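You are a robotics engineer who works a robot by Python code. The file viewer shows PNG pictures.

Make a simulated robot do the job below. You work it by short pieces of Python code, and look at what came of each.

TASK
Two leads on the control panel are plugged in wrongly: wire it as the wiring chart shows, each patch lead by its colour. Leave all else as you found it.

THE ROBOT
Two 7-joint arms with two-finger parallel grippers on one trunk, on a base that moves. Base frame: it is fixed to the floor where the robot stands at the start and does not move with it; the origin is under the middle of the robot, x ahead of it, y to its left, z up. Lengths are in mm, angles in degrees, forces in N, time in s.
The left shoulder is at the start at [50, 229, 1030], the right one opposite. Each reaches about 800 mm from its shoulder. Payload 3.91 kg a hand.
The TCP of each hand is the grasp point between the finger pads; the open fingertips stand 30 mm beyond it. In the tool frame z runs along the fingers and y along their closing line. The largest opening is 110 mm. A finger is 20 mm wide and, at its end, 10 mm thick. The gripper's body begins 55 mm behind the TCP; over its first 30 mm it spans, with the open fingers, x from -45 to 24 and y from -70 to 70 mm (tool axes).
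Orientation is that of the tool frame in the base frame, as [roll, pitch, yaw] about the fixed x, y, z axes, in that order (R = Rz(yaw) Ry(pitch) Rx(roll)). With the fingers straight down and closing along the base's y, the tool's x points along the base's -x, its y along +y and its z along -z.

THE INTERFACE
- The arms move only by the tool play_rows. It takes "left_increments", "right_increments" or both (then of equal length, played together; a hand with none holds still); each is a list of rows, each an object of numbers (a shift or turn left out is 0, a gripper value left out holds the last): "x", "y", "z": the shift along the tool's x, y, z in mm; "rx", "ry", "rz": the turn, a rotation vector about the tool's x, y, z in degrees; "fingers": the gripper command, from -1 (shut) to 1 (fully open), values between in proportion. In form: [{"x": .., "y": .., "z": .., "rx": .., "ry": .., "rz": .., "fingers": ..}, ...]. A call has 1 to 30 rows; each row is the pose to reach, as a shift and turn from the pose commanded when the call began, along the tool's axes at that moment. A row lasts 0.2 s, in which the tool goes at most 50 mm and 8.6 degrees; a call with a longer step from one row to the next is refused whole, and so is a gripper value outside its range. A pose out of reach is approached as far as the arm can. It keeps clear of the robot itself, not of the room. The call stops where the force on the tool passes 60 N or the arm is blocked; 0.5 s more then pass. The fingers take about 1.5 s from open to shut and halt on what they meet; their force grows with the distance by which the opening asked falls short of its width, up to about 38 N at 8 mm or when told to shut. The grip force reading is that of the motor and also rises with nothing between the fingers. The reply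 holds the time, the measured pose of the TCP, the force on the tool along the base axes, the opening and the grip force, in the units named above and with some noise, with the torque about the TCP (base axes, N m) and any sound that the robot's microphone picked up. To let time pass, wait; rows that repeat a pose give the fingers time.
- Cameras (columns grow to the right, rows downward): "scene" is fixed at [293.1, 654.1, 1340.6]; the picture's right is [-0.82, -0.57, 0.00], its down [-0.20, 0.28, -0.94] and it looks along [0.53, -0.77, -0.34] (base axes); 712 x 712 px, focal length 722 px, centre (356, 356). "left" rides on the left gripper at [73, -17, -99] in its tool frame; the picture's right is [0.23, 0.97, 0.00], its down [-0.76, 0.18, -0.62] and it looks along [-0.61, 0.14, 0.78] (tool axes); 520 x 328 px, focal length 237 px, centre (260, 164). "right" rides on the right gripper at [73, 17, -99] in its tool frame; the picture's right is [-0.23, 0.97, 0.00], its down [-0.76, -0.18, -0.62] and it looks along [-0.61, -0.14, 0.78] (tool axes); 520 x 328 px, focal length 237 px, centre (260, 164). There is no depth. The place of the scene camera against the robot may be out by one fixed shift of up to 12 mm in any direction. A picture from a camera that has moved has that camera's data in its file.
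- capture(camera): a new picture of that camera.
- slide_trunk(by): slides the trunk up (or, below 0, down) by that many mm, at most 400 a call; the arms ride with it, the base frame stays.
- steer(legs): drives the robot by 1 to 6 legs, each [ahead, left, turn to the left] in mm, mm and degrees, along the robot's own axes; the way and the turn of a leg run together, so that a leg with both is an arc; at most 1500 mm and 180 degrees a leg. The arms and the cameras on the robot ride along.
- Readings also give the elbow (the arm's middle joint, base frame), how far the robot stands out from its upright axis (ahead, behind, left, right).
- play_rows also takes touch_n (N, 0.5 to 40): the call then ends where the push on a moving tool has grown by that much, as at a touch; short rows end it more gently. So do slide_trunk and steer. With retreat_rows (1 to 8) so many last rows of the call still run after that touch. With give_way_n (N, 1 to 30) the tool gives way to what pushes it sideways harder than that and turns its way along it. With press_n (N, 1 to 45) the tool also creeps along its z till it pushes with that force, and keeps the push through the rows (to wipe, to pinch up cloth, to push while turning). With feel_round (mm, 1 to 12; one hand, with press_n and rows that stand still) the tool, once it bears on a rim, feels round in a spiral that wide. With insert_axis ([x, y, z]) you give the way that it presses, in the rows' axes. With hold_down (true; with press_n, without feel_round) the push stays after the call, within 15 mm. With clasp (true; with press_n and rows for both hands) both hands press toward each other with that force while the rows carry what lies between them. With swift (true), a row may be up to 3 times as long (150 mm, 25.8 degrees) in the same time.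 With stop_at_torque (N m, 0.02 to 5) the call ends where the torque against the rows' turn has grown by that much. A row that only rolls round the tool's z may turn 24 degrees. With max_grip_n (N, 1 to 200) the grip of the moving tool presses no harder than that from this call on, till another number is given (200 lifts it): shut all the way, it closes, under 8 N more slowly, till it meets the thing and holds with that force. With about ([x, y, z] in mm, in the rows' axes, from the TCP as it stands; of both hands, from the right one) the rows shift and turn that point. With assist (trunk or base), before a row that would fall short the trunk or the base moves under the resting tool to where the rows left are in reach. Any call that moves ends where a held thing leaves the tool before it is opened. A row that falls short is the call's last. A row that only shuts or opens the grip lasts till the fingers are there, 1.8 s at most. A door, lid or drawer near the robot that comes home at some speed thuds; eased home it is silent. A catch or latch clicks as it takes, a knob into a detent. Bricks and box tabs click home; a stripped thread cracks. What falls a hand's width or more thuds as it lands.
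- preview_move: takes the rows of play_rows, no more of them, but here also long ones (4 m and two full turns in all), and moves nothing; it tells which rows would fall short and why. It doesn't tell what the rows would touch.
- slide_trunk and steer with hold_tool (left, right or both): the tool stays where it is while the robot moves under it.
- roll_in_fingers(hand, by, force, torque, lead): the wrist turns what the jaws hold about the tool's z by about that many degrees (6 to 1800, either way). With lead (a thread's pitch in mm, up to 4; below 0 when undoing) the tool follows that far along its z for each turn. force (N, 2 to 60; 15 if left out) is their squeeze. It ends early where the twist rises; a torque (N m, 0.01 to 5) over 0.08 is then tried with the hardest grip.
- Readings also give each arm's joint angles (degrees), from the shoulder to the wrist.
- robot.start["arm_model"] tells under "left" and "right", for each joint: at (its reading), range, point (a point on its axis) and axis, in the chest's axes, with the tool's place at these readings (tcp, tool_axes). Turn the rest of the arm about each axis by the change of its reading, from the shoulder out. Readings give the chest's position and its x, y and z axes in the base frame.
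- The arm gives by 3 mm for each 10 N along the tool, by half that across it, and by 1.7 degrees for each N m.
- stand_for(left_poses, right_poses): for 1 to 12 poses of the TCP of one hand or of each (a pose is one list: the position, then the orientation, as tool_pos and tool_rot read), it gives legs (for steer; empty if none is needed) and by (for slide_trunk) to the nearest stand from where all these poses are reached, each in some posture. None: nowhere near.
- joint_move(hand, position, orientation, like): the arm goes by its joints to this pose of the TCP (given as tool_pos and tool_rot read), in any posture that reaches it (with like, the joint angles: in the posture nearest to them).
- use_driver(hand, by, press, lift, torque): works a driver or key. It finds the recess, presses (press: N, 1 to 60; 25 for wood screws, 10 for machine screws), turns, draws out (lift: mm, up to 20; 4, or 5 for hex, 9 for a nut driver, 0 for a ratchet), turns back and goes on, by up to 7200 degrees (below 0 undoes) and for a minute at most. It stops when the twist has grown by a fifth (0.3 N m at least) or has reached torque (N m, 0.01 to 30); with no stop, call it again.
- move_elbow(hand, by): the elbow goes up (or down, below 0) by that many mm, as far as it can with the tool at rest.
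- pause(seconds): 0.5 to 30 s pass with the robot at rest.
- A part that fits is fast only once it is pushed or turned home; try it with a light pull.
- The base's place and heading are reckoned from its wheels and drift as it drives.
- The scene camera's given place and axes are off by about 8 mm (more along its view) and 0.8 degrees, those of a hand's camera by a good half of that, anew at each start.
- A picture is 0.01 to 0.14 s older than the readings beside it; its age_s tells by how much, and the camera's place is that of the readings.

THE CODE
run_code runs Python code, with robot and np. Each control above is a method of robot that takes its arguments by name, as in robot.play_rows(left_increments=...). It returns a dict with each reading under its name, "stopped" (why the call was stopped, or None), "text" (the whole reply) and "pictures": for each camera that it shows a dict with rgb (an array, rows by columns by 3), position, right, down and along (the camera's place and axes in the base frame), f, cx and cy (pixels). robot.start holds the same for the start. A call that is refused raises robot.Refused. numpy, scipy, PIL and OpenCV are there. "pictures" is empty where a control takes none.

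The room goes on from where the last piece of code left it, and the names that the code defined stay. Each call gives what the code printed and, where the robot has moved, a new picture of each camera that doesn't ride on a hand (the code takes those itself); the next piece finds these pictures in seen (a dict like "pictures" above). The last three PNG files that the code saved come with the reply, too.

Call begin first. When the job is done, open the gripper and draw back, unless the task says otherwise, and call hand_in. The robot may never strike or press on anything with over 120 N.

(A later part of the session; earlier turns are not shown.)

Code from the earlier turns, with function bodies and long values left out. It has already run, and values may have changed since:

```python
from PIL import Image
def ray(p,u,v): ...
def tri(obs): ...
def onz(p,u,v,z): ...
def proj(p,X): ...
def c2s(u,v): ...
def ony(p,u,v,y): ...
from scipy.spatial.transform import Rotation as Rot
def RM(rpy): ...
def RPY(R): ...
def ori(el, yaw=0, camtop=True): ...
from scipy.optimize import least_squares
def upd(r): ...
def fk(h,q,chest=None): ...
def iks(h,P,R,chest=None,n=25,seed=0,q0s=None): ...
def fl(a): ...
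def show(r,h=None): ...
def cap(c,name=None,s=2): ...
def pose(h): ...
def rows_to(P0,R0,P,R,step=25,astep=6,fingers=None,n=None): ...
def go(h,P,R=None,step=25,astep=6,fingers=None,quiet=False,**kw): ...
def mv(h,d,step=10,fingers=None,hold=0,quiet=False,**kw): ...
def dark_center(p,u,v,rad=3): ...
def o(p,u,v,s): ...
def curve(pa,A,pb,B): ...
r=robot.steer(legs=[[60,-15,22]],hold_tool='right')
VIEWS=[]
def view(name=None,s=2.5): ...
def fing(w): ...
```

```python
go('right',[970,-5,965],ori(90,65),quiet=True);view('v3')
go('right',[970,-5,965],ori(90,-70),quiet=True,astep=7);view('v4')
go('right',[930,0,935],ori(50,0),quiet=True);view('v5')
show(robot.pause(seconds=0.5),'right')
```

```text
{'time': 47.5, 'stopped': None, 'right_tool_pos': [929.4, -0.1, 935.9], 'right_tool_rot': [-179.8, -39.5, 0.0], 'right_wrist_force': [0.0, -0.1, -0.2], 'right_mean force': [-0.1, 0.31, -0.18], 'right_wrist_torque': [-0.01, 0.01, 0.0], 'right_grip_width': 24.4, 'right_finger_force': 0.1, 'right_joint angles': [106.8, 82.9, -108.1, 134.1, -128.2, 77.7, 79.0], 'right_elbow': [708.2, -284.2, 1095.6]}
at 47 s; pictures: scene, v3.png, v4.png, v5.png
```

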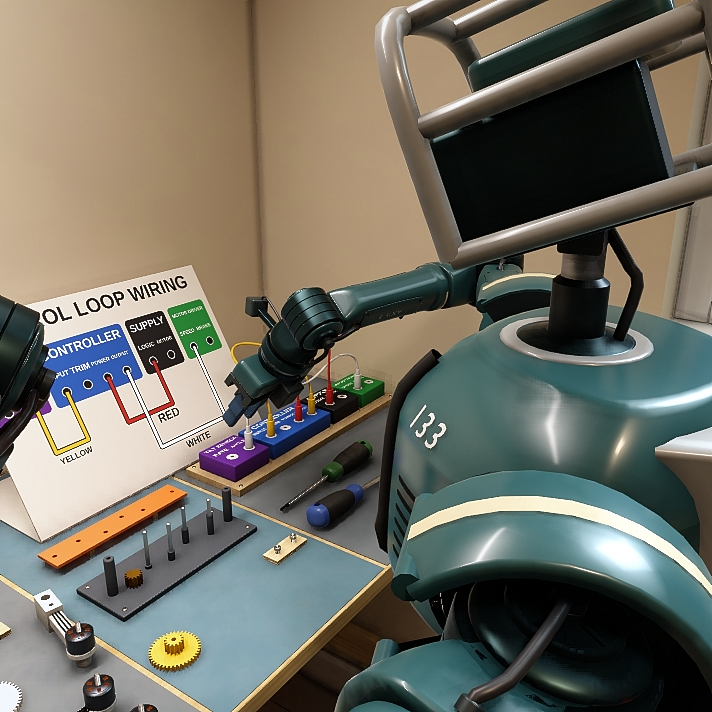

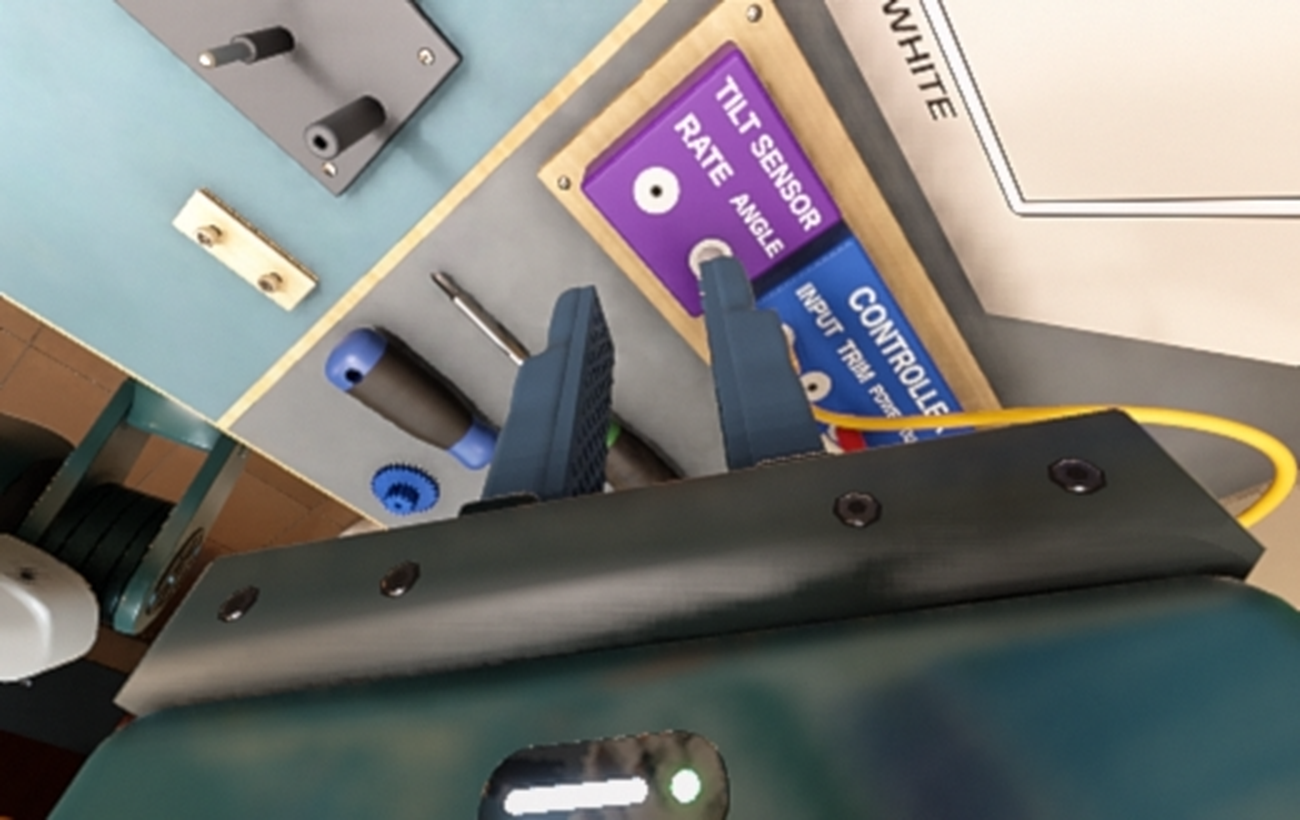

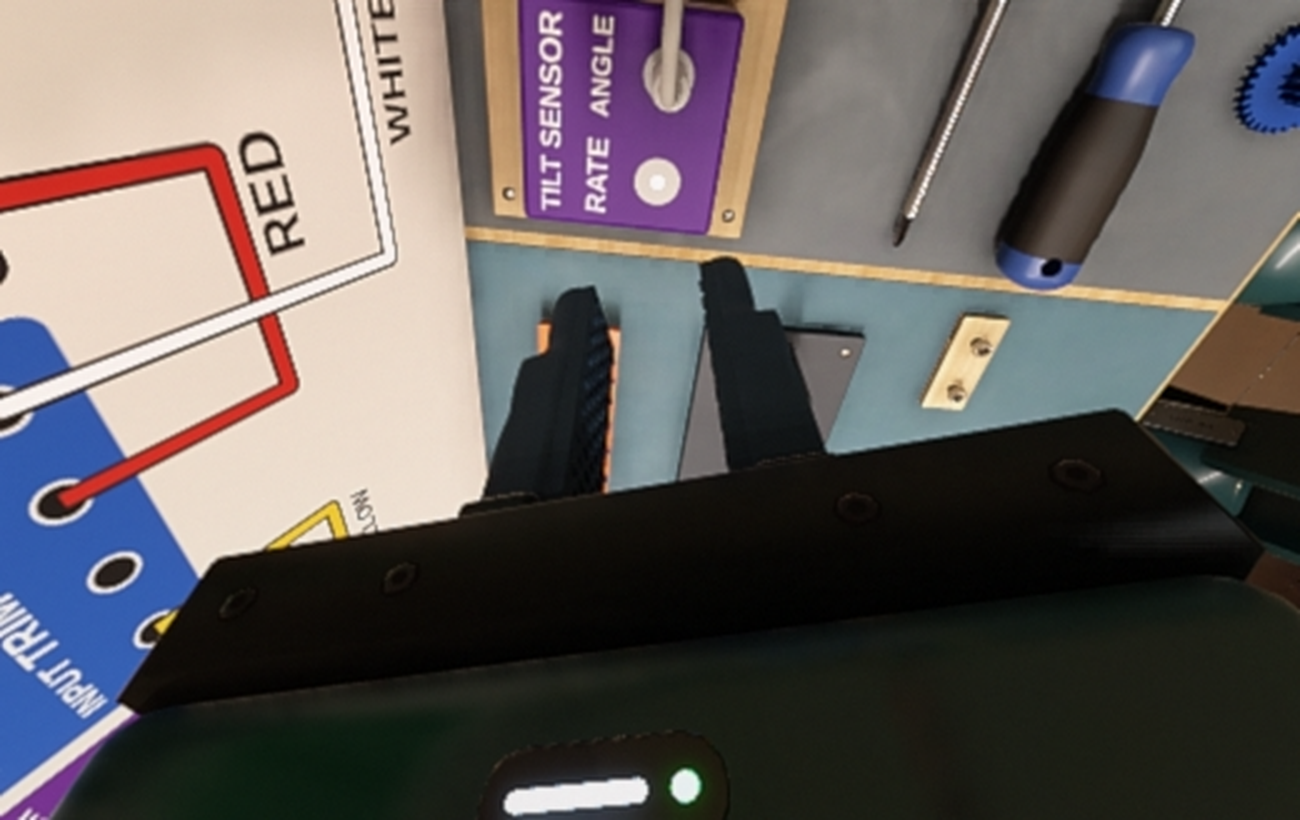

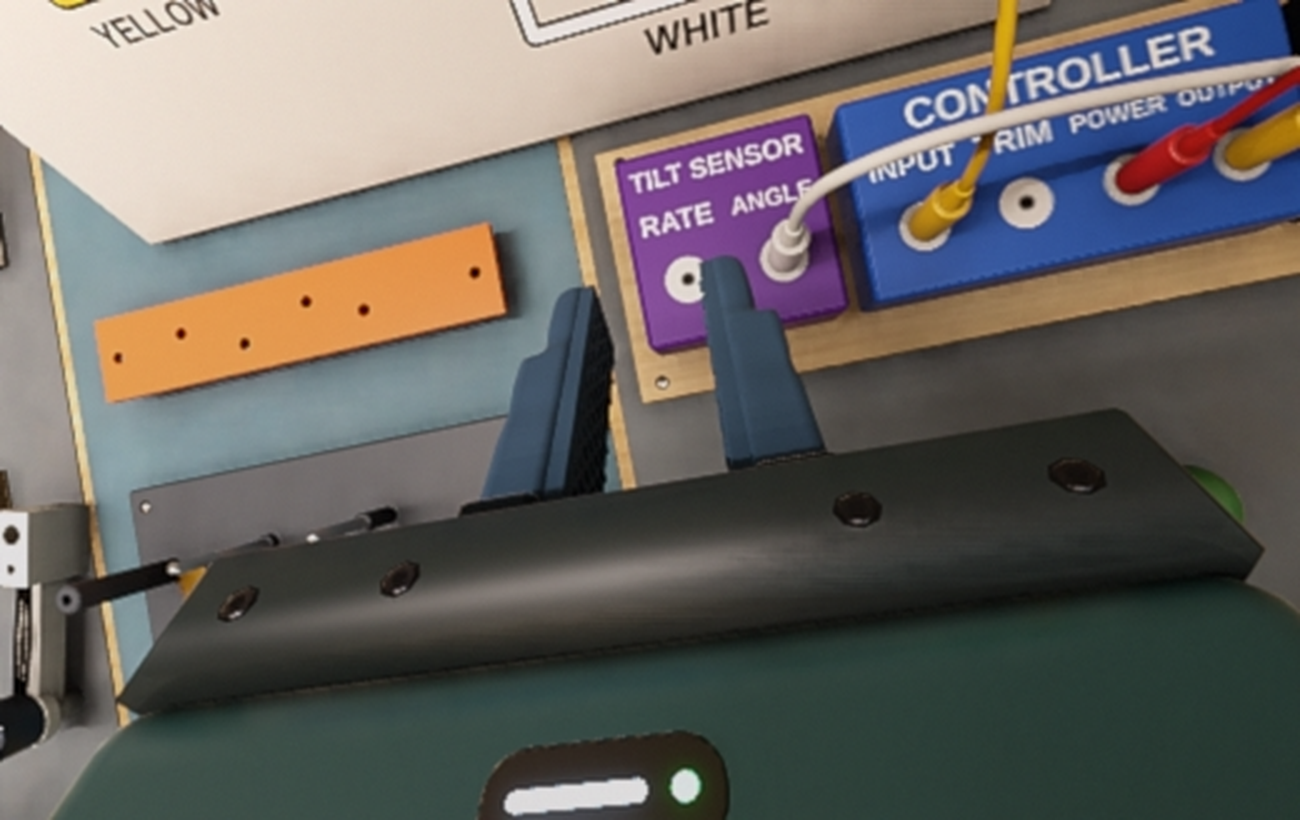

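```python
F=dict(rate={0:(617,246),1:(534,198),2:(615,221),3:(656,190),4:(657,182),5:(688,279)},
trim={0:(840,192),1:(806,128),3:(814,386),5:(1026,202)},
angle={0:(681,231),2:(711,197),4:(668,77),5:(785,259)},
inp={0:(775,207),1:(727,151),2:(853,164),5:(924,226)},
power={1:(891,108),2:(1061,111),5:(1132,181)},
out={0:(981,159),1:(979,85),2:(1173,85),5:(1243,156)},
motor={0:(1164,117),1:(1214,24)},
sBL={0:(562,141),1:(448,44),2:(514,35),3:(754,13),4:(509,193)},
sFL={3:(564,183),4:(728,215),5:(662,383)},
h1={0:(461,230),1:(335,166),2:(371,183),5:(475,272)},
h2={0:(381,259),1:(240,205),2:(256,227),5:(364,310)},
h3={0:(334,253),1:(177,198),2:(181,220),5:(306,301)},
h4={0:(293,285),1:(136,239),2:(133,267),5:(244,343)},
h5={0:(241,278),1:(64,232),2:(47,259),5:(181,334)},
pBR={0:(509,343),1:(421,293),2:(465,327),3:(426,56)},
pFR={1:(473,386),3:(330,169),4:(845,352)})
names=list(F)
def camR(p): 
    M=np.column_stack([p['right'],p['down'],p['along']]);U,_,Vt=np.linalg.svd(M);return U@Vt
def corr(p,he,dv=np.zeros(6)):
    Rc=camR(p);pos=np.array(p['position'])+Rc@he[:3]+dv[:3]
    Rc=Rot.from_rotvec(dv[3:],degrees=True).as_matrix()@Rc@Rot.from_rotvec(he[3:6],degrees=True).as_matrix()
    q=dict(p);q.update(position=pos,right=Rc[:,0],down=Rc[:,1],along=Rc[:,2],f=p['f']*(1+he[6]/100),k1=he[7]);return q
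def projd(p,X):
    d=np.array(X)-p['position'];z=d@p['along'];a=np.array([d@p['right'],d@p['down']])/z
    a=a*(1+p.get('k1',0)*(a@a));return np.array([p['cx'],p['cy']])+p['f']*a
X0=np.array([tri([o(VIEWS[i],*uv,2.5) for i,uv in F[n].items()])[0] for n in names])
nv=6
def res(x):
    he=x[:8];dv=x[8:8+6*nv].reshape(nv,6);X=x[8+6*nv:].reshape(-1,3)
    C=[corr(VIEWS[i],he,dv[i]) for i in range(nv)]
    r=[(projd(C[i],X[k])-np.array(uv)/2.5)/0.35 for k,n in enumerate(names) for i,uv in F[n].items()]
    return np.r_[np.concatenate(r),he[:3]/4,he[3:6]/0.5,he[6]/0.7,he[7]/0.02,(dv[:,:3]/0.5).ravel(),(dv[:,3:]/0.15).ravel()]
s=least_squares(res,np.r_[np.zeros(8+6*nv),X0.ravel()])
np.set_printoptions(precision=2,suppress=True)
HE=s.x[:8];print(HE,s.cost,len(s.fun));print(s.x[8:8+6*nv].reshape(nv,6))
cov=np.linalg.inv(s.jac.T@s.jac);sd=np.sqrt(np.diag(cov));print(sd[:8],sd[8+6*nv:8+6*nv+3])
XS=dict(zip(names,s.x[8+6*nv:].reshape(-1,3)))
for n in names: print(n,XS[n],X0[names.index(n)])
c=corr(VIEWS[2],HE);P,R=VIEWS[2]['tool']
for t in [(10,12.2,30),(10,-12.2,30),(-10,-12.2,30)]: print(t,projd(c,P+R@np.array(t))*2.5,proj(VIEWS[2],P+R@np.array(t))*2.5)
```

```text
[-2.14  4.   -3.9  -0.12  0.35  0.1   0.27 -0.  ] 24.19950811988793 168
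[[-0.09  0.36  0.17  0.09  0.03 -0.07]
 [-0.23 -0.27 -0.58  0.08  0.03 -0.05]
 [ 0.11  0.32  0.67 -0.08  0.04  0.12]
 [ 0.11  0.1  -0.09  0.07 -0.06 -0.03]
 [ 0.03 -0.25  0.29 -0.02  0.02 -0.02]
 [ 0.06 -0.26 -0.46 -0.08  0.02  0.04]]
[0.85 1.24 1.74 0.24 0.21 0.24 0.58 0.  ] [0.53 0.56 1.43]
rate [971.55  -6.42 839.86] [973.8   -7.25 836.12]
trim [ 973.91 -125.63  840.54] [ 976.77 -125.65  837.15]
angle [972.01 -42.15 839.62] [974.58 -43.23 838.38]
inp [972.82 -91.91 840.71] [976.36 -92.01 840.51]
power [ 973.76 -160.12  839.32] [ 976.91 -158.33  838.82]
out [ 974.17 -194.35  839.28] [ 977.41 -192.85  837.94]
motor [ 974.6  -283.09  833.39] [ 978.46 -277.56  836.8 ]
sBL [1032.6    14.43  811.59] [1034.44   14.28  803.64]
sFL [937.06  12.87 811.78] [939.11  12.45 808.21]
h1 [999.22  84.93 816.64] [1002.42   82.13  817.17]
h2 [993.43 139.23 816.43] [996.76 135.8  816.91]
h3 [1002.97  166.32  816.77] [1006.18  162.76  817.12]
h4 [990.08 199.7  817.37] [993.52 195.94 817.57]
h5 [1000.99  232.4   816.42] [1004.31  228.16  816.85]
pBR [927.17  79.46 809.01] [929.26  79.28 803.87]
pFR [861.16  78.06 807.78] [859.62  79.51 798.19]
(10, 12.2, 30) [695.86 269.63] [691.99 284.35]
(10, -12.2, 30) [598.92 290.4 ] [592.87 305.24]
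(-10, -12.2, 30) [619.59 356.13] [614.64 371.36]
at 47 s; pictures: none, as the robot has not moved
```

```python
SOCK=dict(rate=[971.6,-6.4],angle=[972.1,-42.0],inp=[972.8,-91.7],trim=[973.4,-125.8],power=[973.8,-160.0],out=[974.2,-194.3]);ZS=840
D=ori(90)
go('right',[950,-20,1060],ori(80),quiet=True)
pv=robot.preview_move(right_increments=rows_to(*pose('right'),[1035,-100,1070],D)+rows_to(*pose('right'),[1035,-192,1070],D,n=1)+rows_to(*pose('right'),[1035,-192,990],D,n=1));print(pv['text'])
go('right',[1035,-100,1065],D)
go('right',[1035,-192,1030],D)
view('v')
```

```text
every row is in reach
{'time': 50.5, 'stopped': None, 'right_tool_pos': [1034.4, -100.8, 1064.3], 'right_tool_rot': [179.9, -0.1, -0.4], 'right_wrist_force': [0.2, 1.0, -0.7], 'right_wrist_torque': [0.0, 0.0, -0.02], 'right_grip_width': 24.4, 'right_finger_force': 0.1, 'right_joint angles': [120.6, 61.8, -104.1, 65.7, -82.4, 107.7, 26.6], 'right_elbow': [768.4, -210.3, 1160.5], "right joints allow a turn about the tool's z of": [140.0, -190.0]}
["right joints allow a turn about the tool's z of: [140.0, -190.0]"]
{'time': 51.8, 'stopped': None, 'right_tool_pos': [1035.7, -193.4, 1029.9], 'right_tool_rot': [180.0, 0.2, 0.0], 'right_wrist_force': [0.4, -0.4, 0.0], 'right_wrist_torque': [-0.01, 0.0, 0.01], 'right_grip_width': 24.4, 'right_finger_force': 0.0, 'right_joint angles': [118.7, 69.2, -104.7, 60.2, -87.6, 105.8, 13.0], 'right_elbow': [750.5, -239.1, 1136.4], "right joints allow a turn about the tool's z of": [160.0, -180.0]}
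["right joints allow a turn about the tool's z of: [160.0, -180.0]"]
at 52 s; pictures: scene, v.png
```

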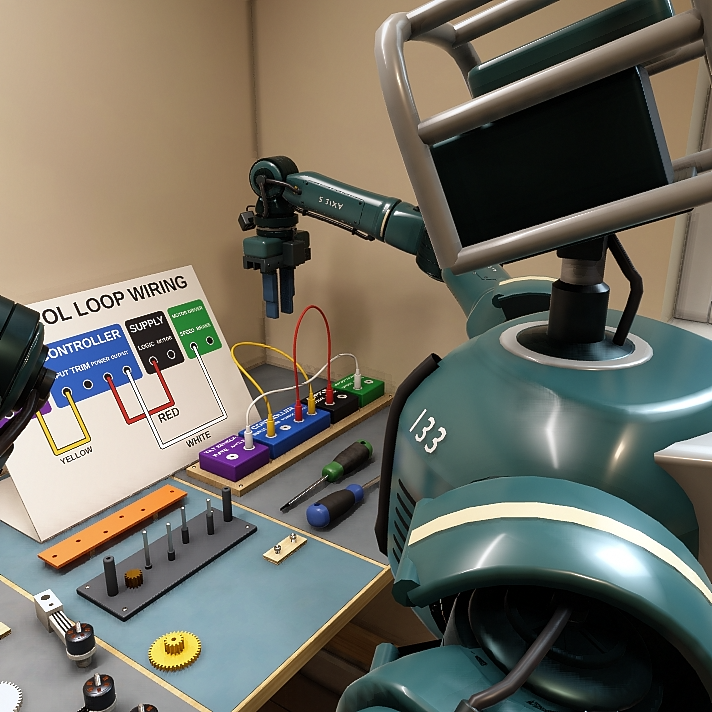

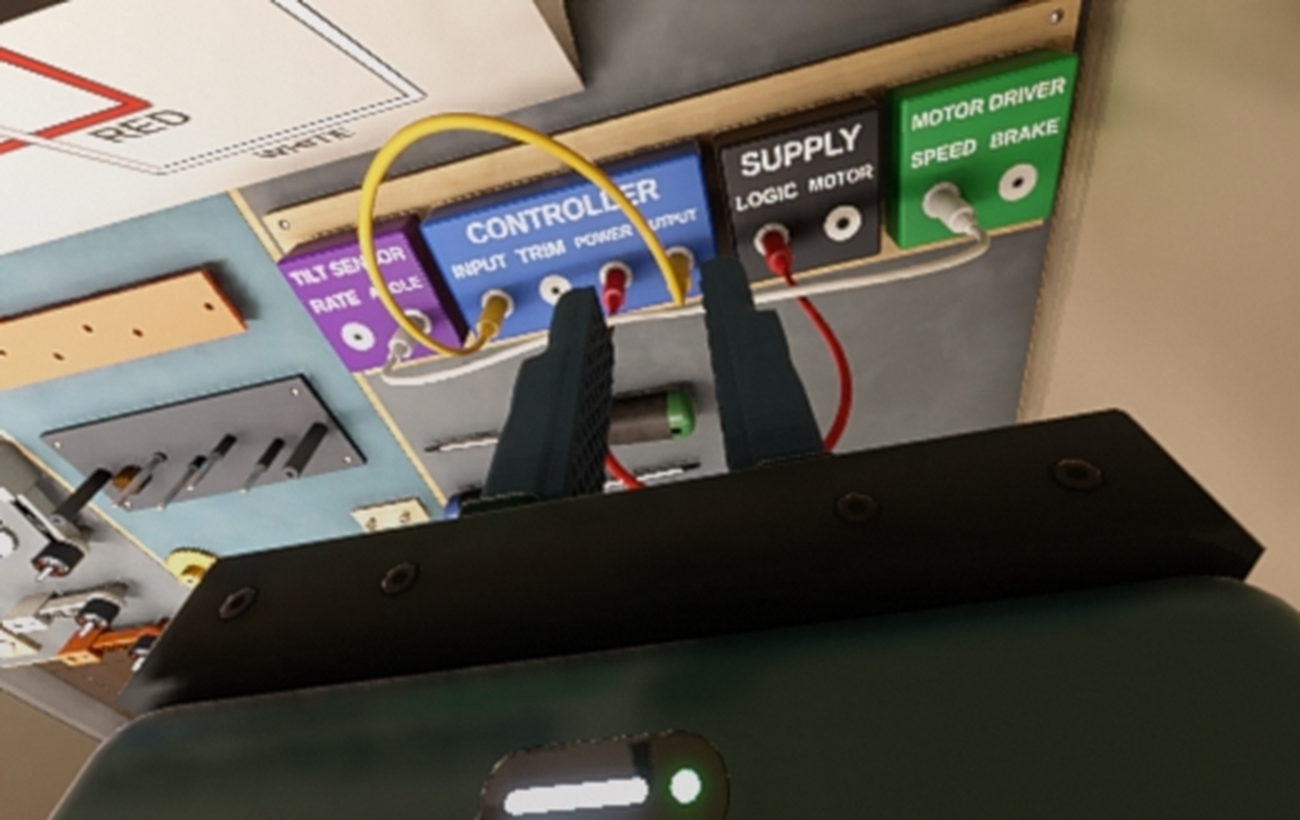

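```python
def scene_zoom(name='s',box=(180,230,420,500),s=4):
    q=robot.capture(camera='scene')['pictures']['scene']
    Image.fromarray(q['rgb']).crop(box).resize(((box[2]-box[0])*s,(box[3]-box[1])*s),Image.LANCZOS).save(name+'.png');return q
def brief(r,h='right'):
    upd(r);print('t',r['time'],'stop',r['stopped'],'pos',r[h+'_tool_pos'],'rot',r[h+'_tool_rot'],'F',r.get(h+'_mean force',r[h+'_wrist_force']),'T',r[h+'_wrist_torque'],'w',r[h+'_grip_width'],r[h+'_finger_force'],'elb',r[h+'_elbow'])
    ex=[l for l in r['text'].split('\n') if not l.startswith(('left','right_','right joints','time','trunk travel','chest','robot x','stands out'))]
    if ex: print(ex)
    return r
def g(P,R=None,**kw): return brief(go('right',P,D if R is None else R,quiet=True,**kw))
g([1025,-193,975],touch_n=5,step=10);view('v0')
g([1020,-193,930],touch_n=5,step=10);view('v1');scene_zoom()
```

```text
t 54.4 stop None pos [1025.0, -194.4, 974.6] rot [179.7, 0.1, -0.1] F [0.2, 0.1, 0.0] T [-0.02, -0.01, 0.01] w 24.4 0.1 elb [735.1, -258.4, 1116.9]
t 56.6 stop None pos [1021.0, -191.0, 930.1] rot [180.0, -0.2, 0.1] F [1.4, 0.0, 0.6] T [-0.03, 0.02, -0.02] w 24.4 0.0 elb [729.8, -262.8, 1101.2]
at 57 s; pictures: scene, v0.png, v1.png, s.png
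```

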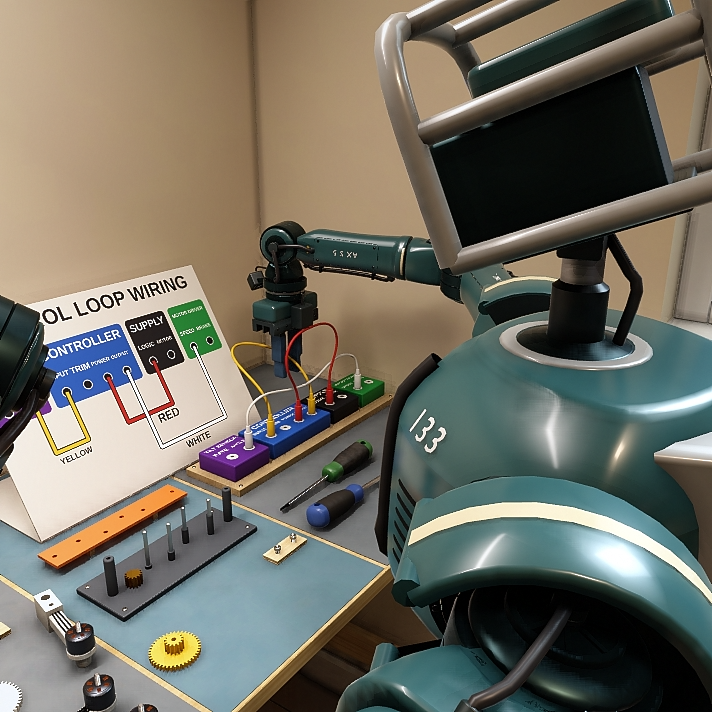

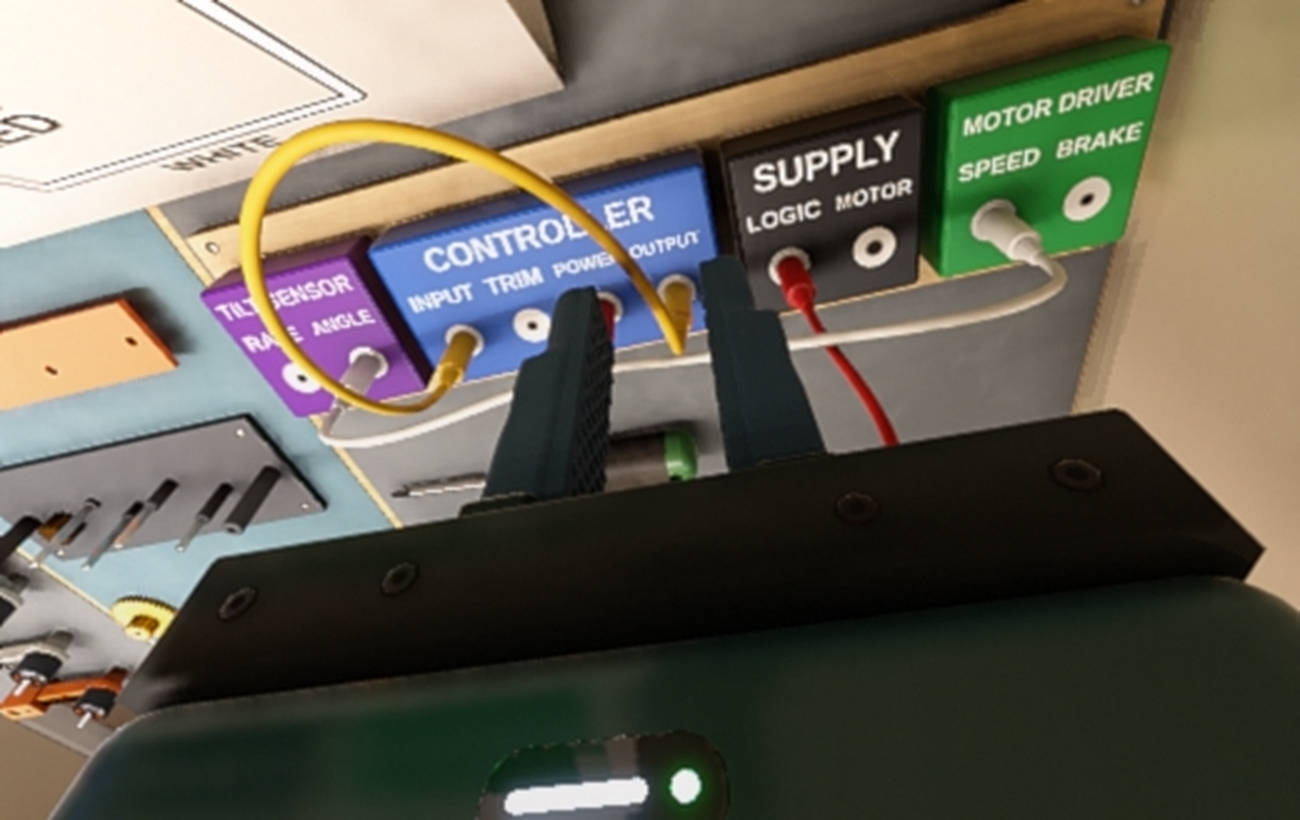

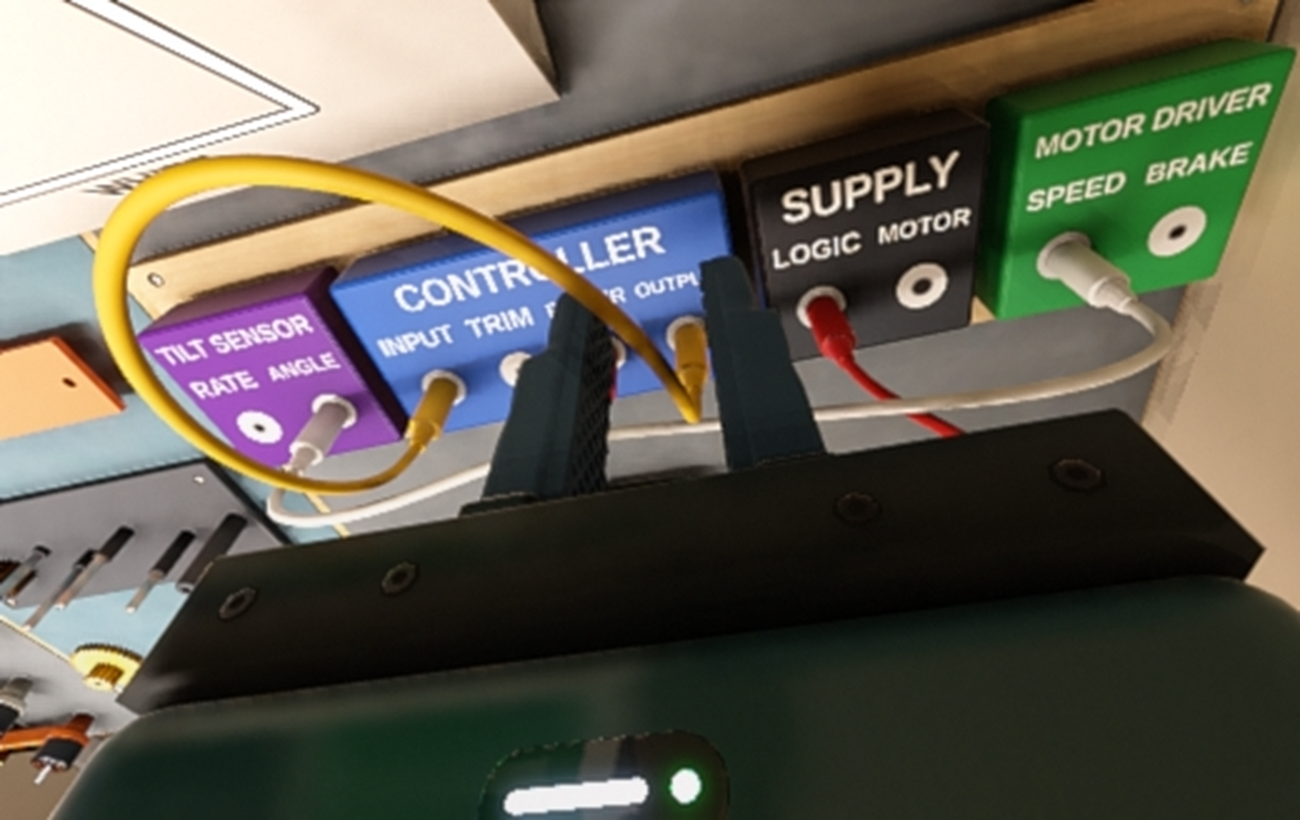

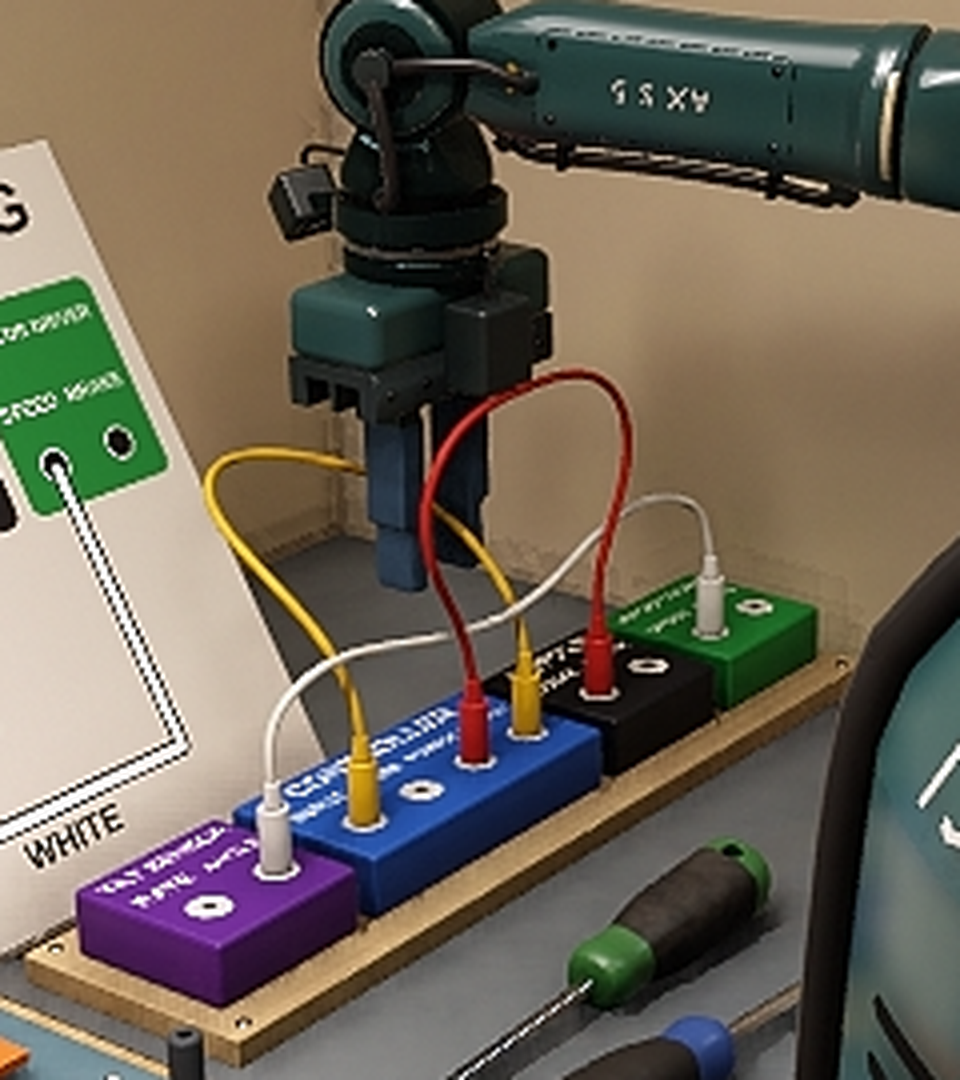

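```python
g([1046,-187,950],touch_n=5,step=8);scene_zoom('s0')
g([1042,-187,925],touch_n=5,step=8);scene_zoom('s1');view('v1');
```

```text
t 58.3 stop None pos [1045.0, -187.1, 949.5] rot [-179.9, -0.2, 0.2] F [1.1, 0.7, -0.6] T [0.01, 0.01, 0.0] w 24.4 0.1 elb [751.1, -246.2, 1119.9]
t 59.8 stop None pos [1041.8, -186.7, 925.1] rot [179.7, 0.1, 0.0] F [0.6, 1.6, -0.2] T [-0.01, 0.0, 0.01] w 24.4 0.0 elb [749.6, -248.0, 1112.0]
at 60 s; pictures: scene, s0.png, s1.png, v1.png
```

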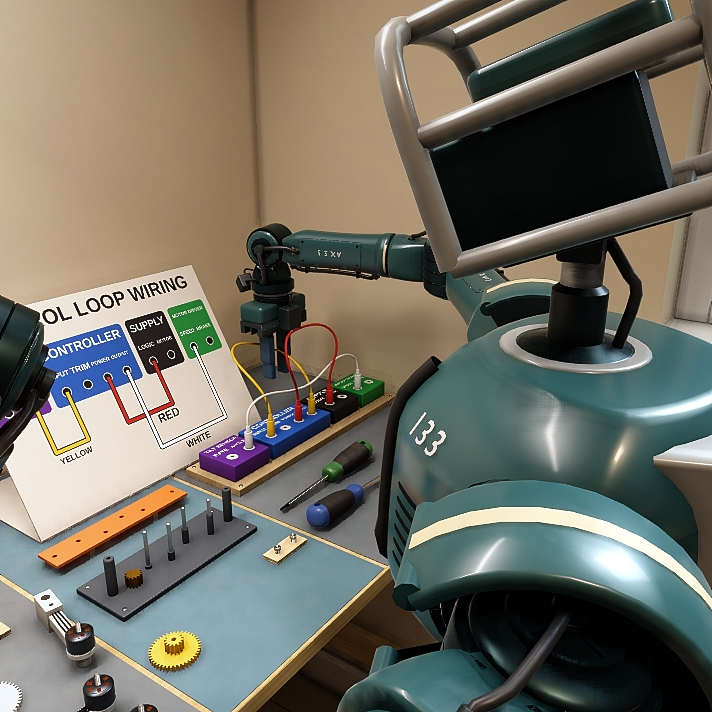

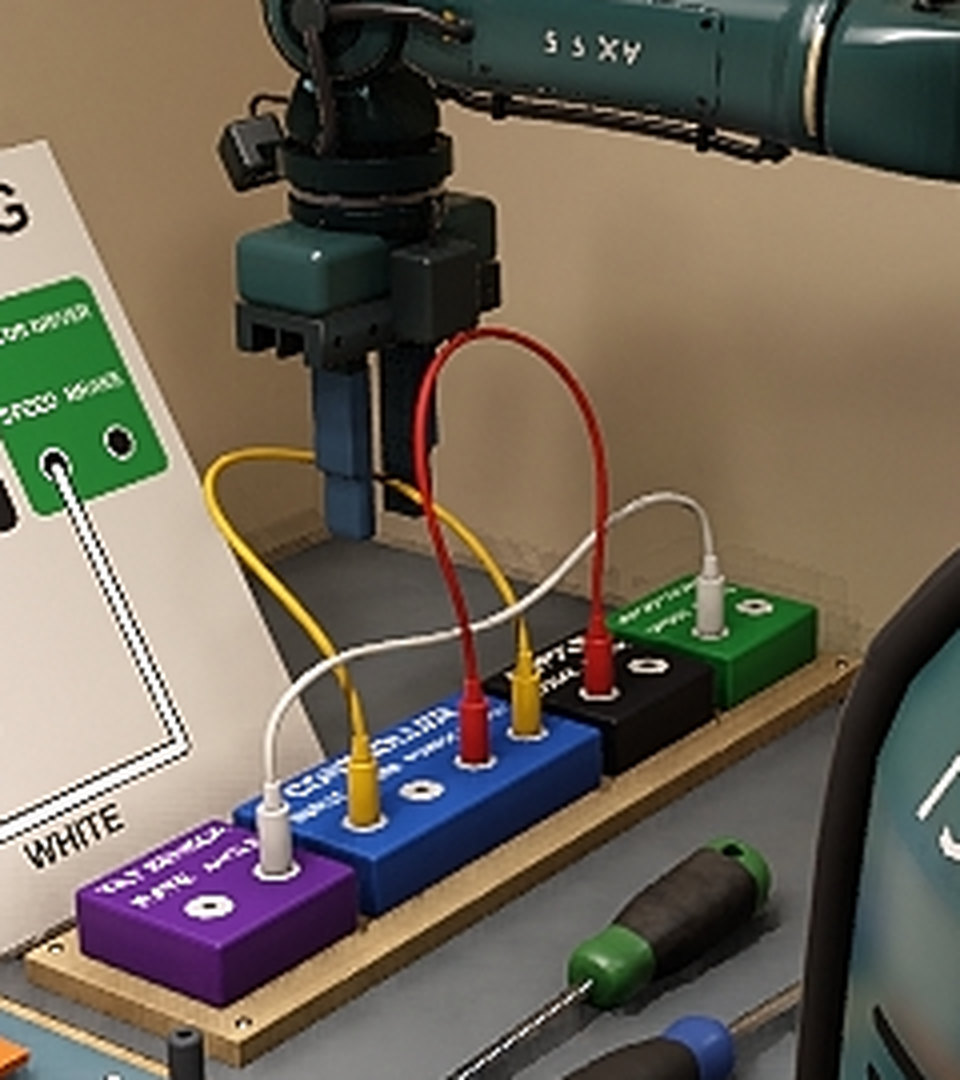

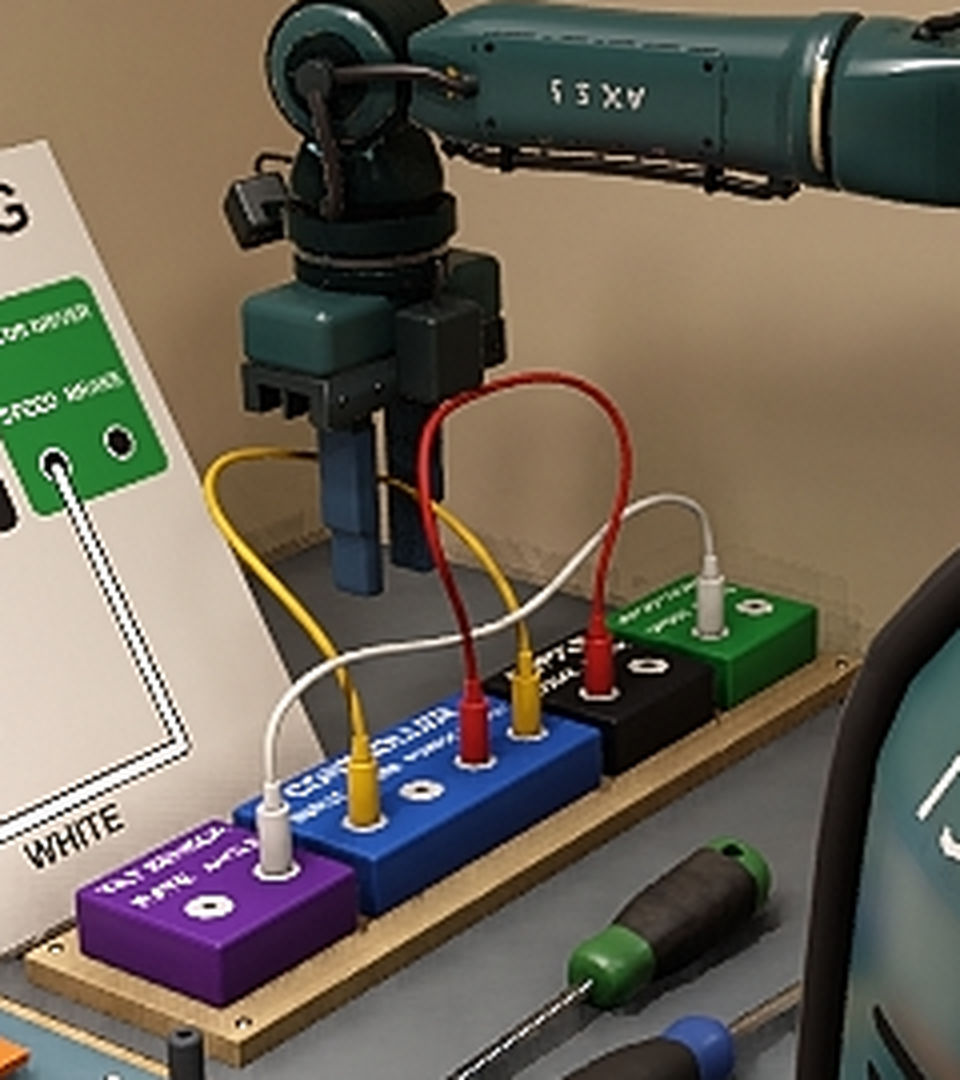

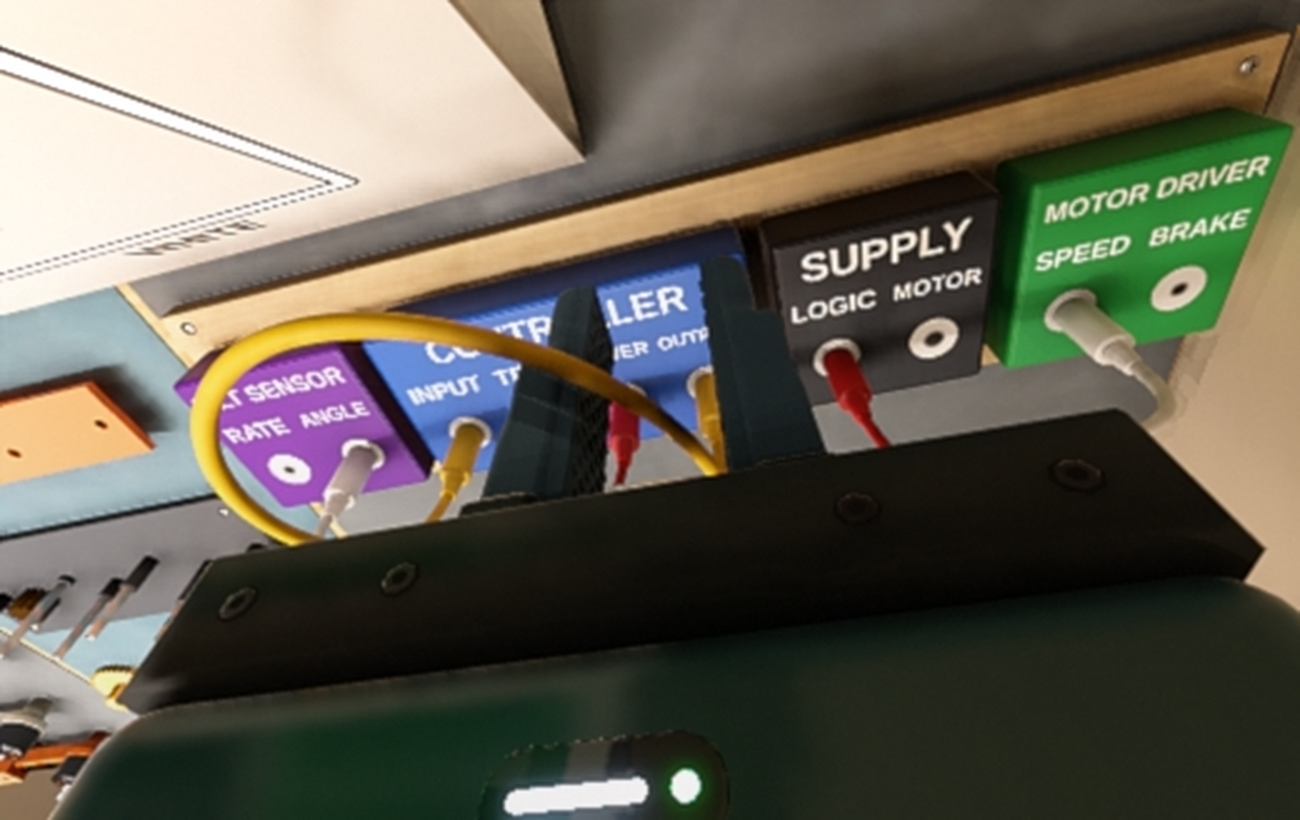

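```python
g([1030,-190,940],touch_n=5,step=8)
g([1030,-190,995],step=12);scene_zoom('s0');view('v0');
```

```text
t 61.1 stop None pos [1030.3, -191.2, 939.9] rot [-179.6, 0.0, -0.1] F [-0.6, 0.4, 1.1] T [-0.01, 0.0, 0.0] w 24.4 0.1 elb [739.4, -255.8, 1112.6]
t 62.5 stop None pos [1029.8, -189.2, 994.9] rot [179.9, 0.3, 0.2] F [-0.7, 0.0, 1.3] T [-0.01, 0.03, -0.01] w 24.4 0.0 elb [740.5, -250.0, 1124.9]
at 63 s; pictures: scene, s0.png, v0.png
```

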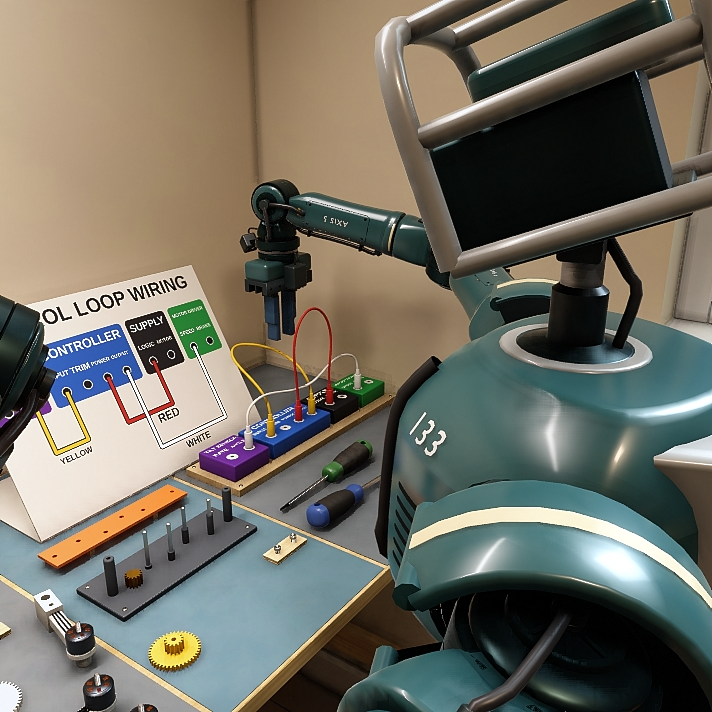

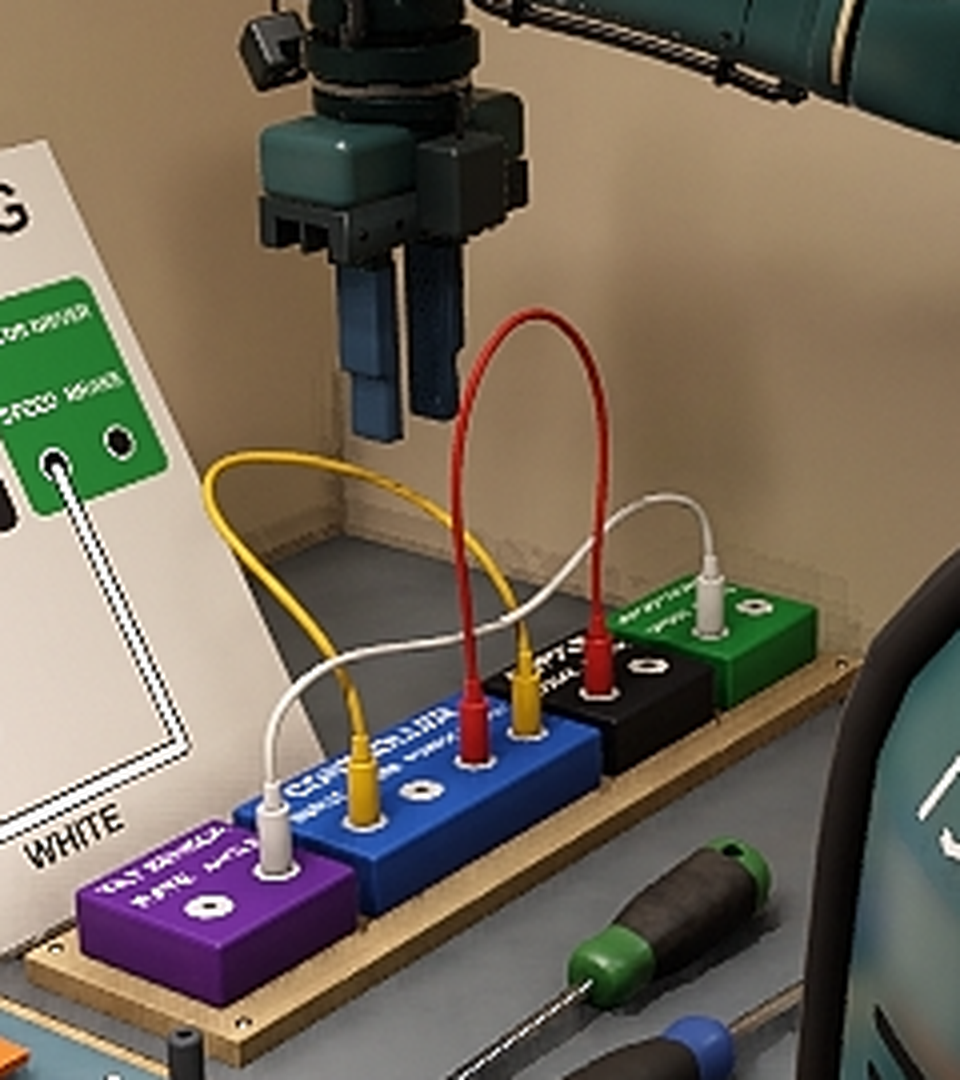

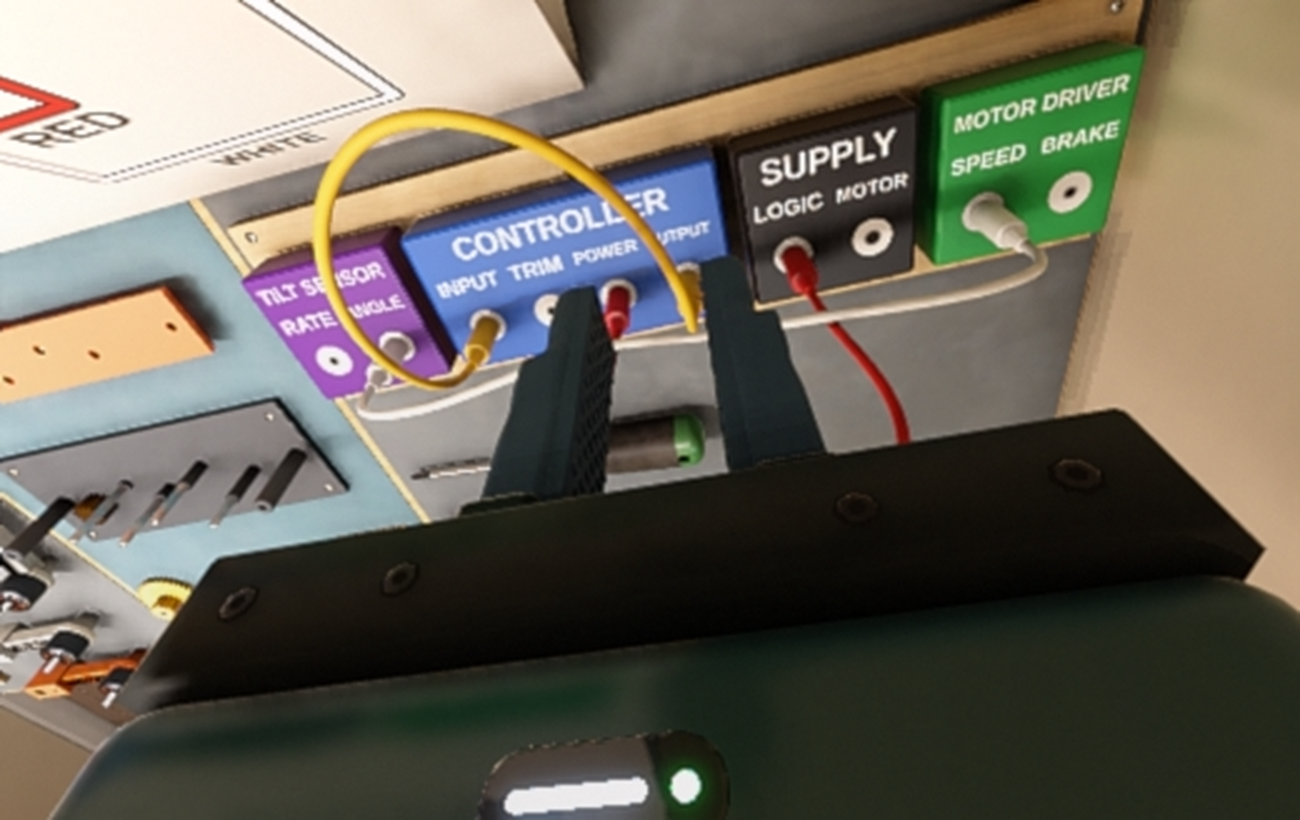

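```python
g([1040,-188,985],step=12)
g([1040,-188,915],touch_n=5,step=10);scene_zoom('s0')
g([1002,-194,892],touch_n=5,step=8);scene_zoom('s1');view('v1');
```

```text
t 63.3 stop None pos [1038.4, -188.3, 983.2] rot [-179.8, -0.2, 0.0] F [0.3, 1.4, -0.5] T [-0.02, 0.02, -0.02] w 24.4 0.0 elb [746.8, -243.8, 1124.2]
t 66.4 stop None pos [1040.5, -188.0, 916.6] rot [179.7, 0.2, 0.1] F [0.1, -0.4, 0.0] T [0.0, 0.0, -0.01] w 24.4 0.1 elb [748.3, -248.2, 1108.1]
t 68.8 stop None pos [1003.5, -194.9, 892.7] rot [-179.9, -0.4, 0.1] F [-0.1, 0.6, -0.4] T [0.01, -0.01, 0.03] w 24.4 0.1 elb [714.3, -275.7, 1090.9]
at 69 s; pictures: scene, s0.png, s1.png, v1.png
```

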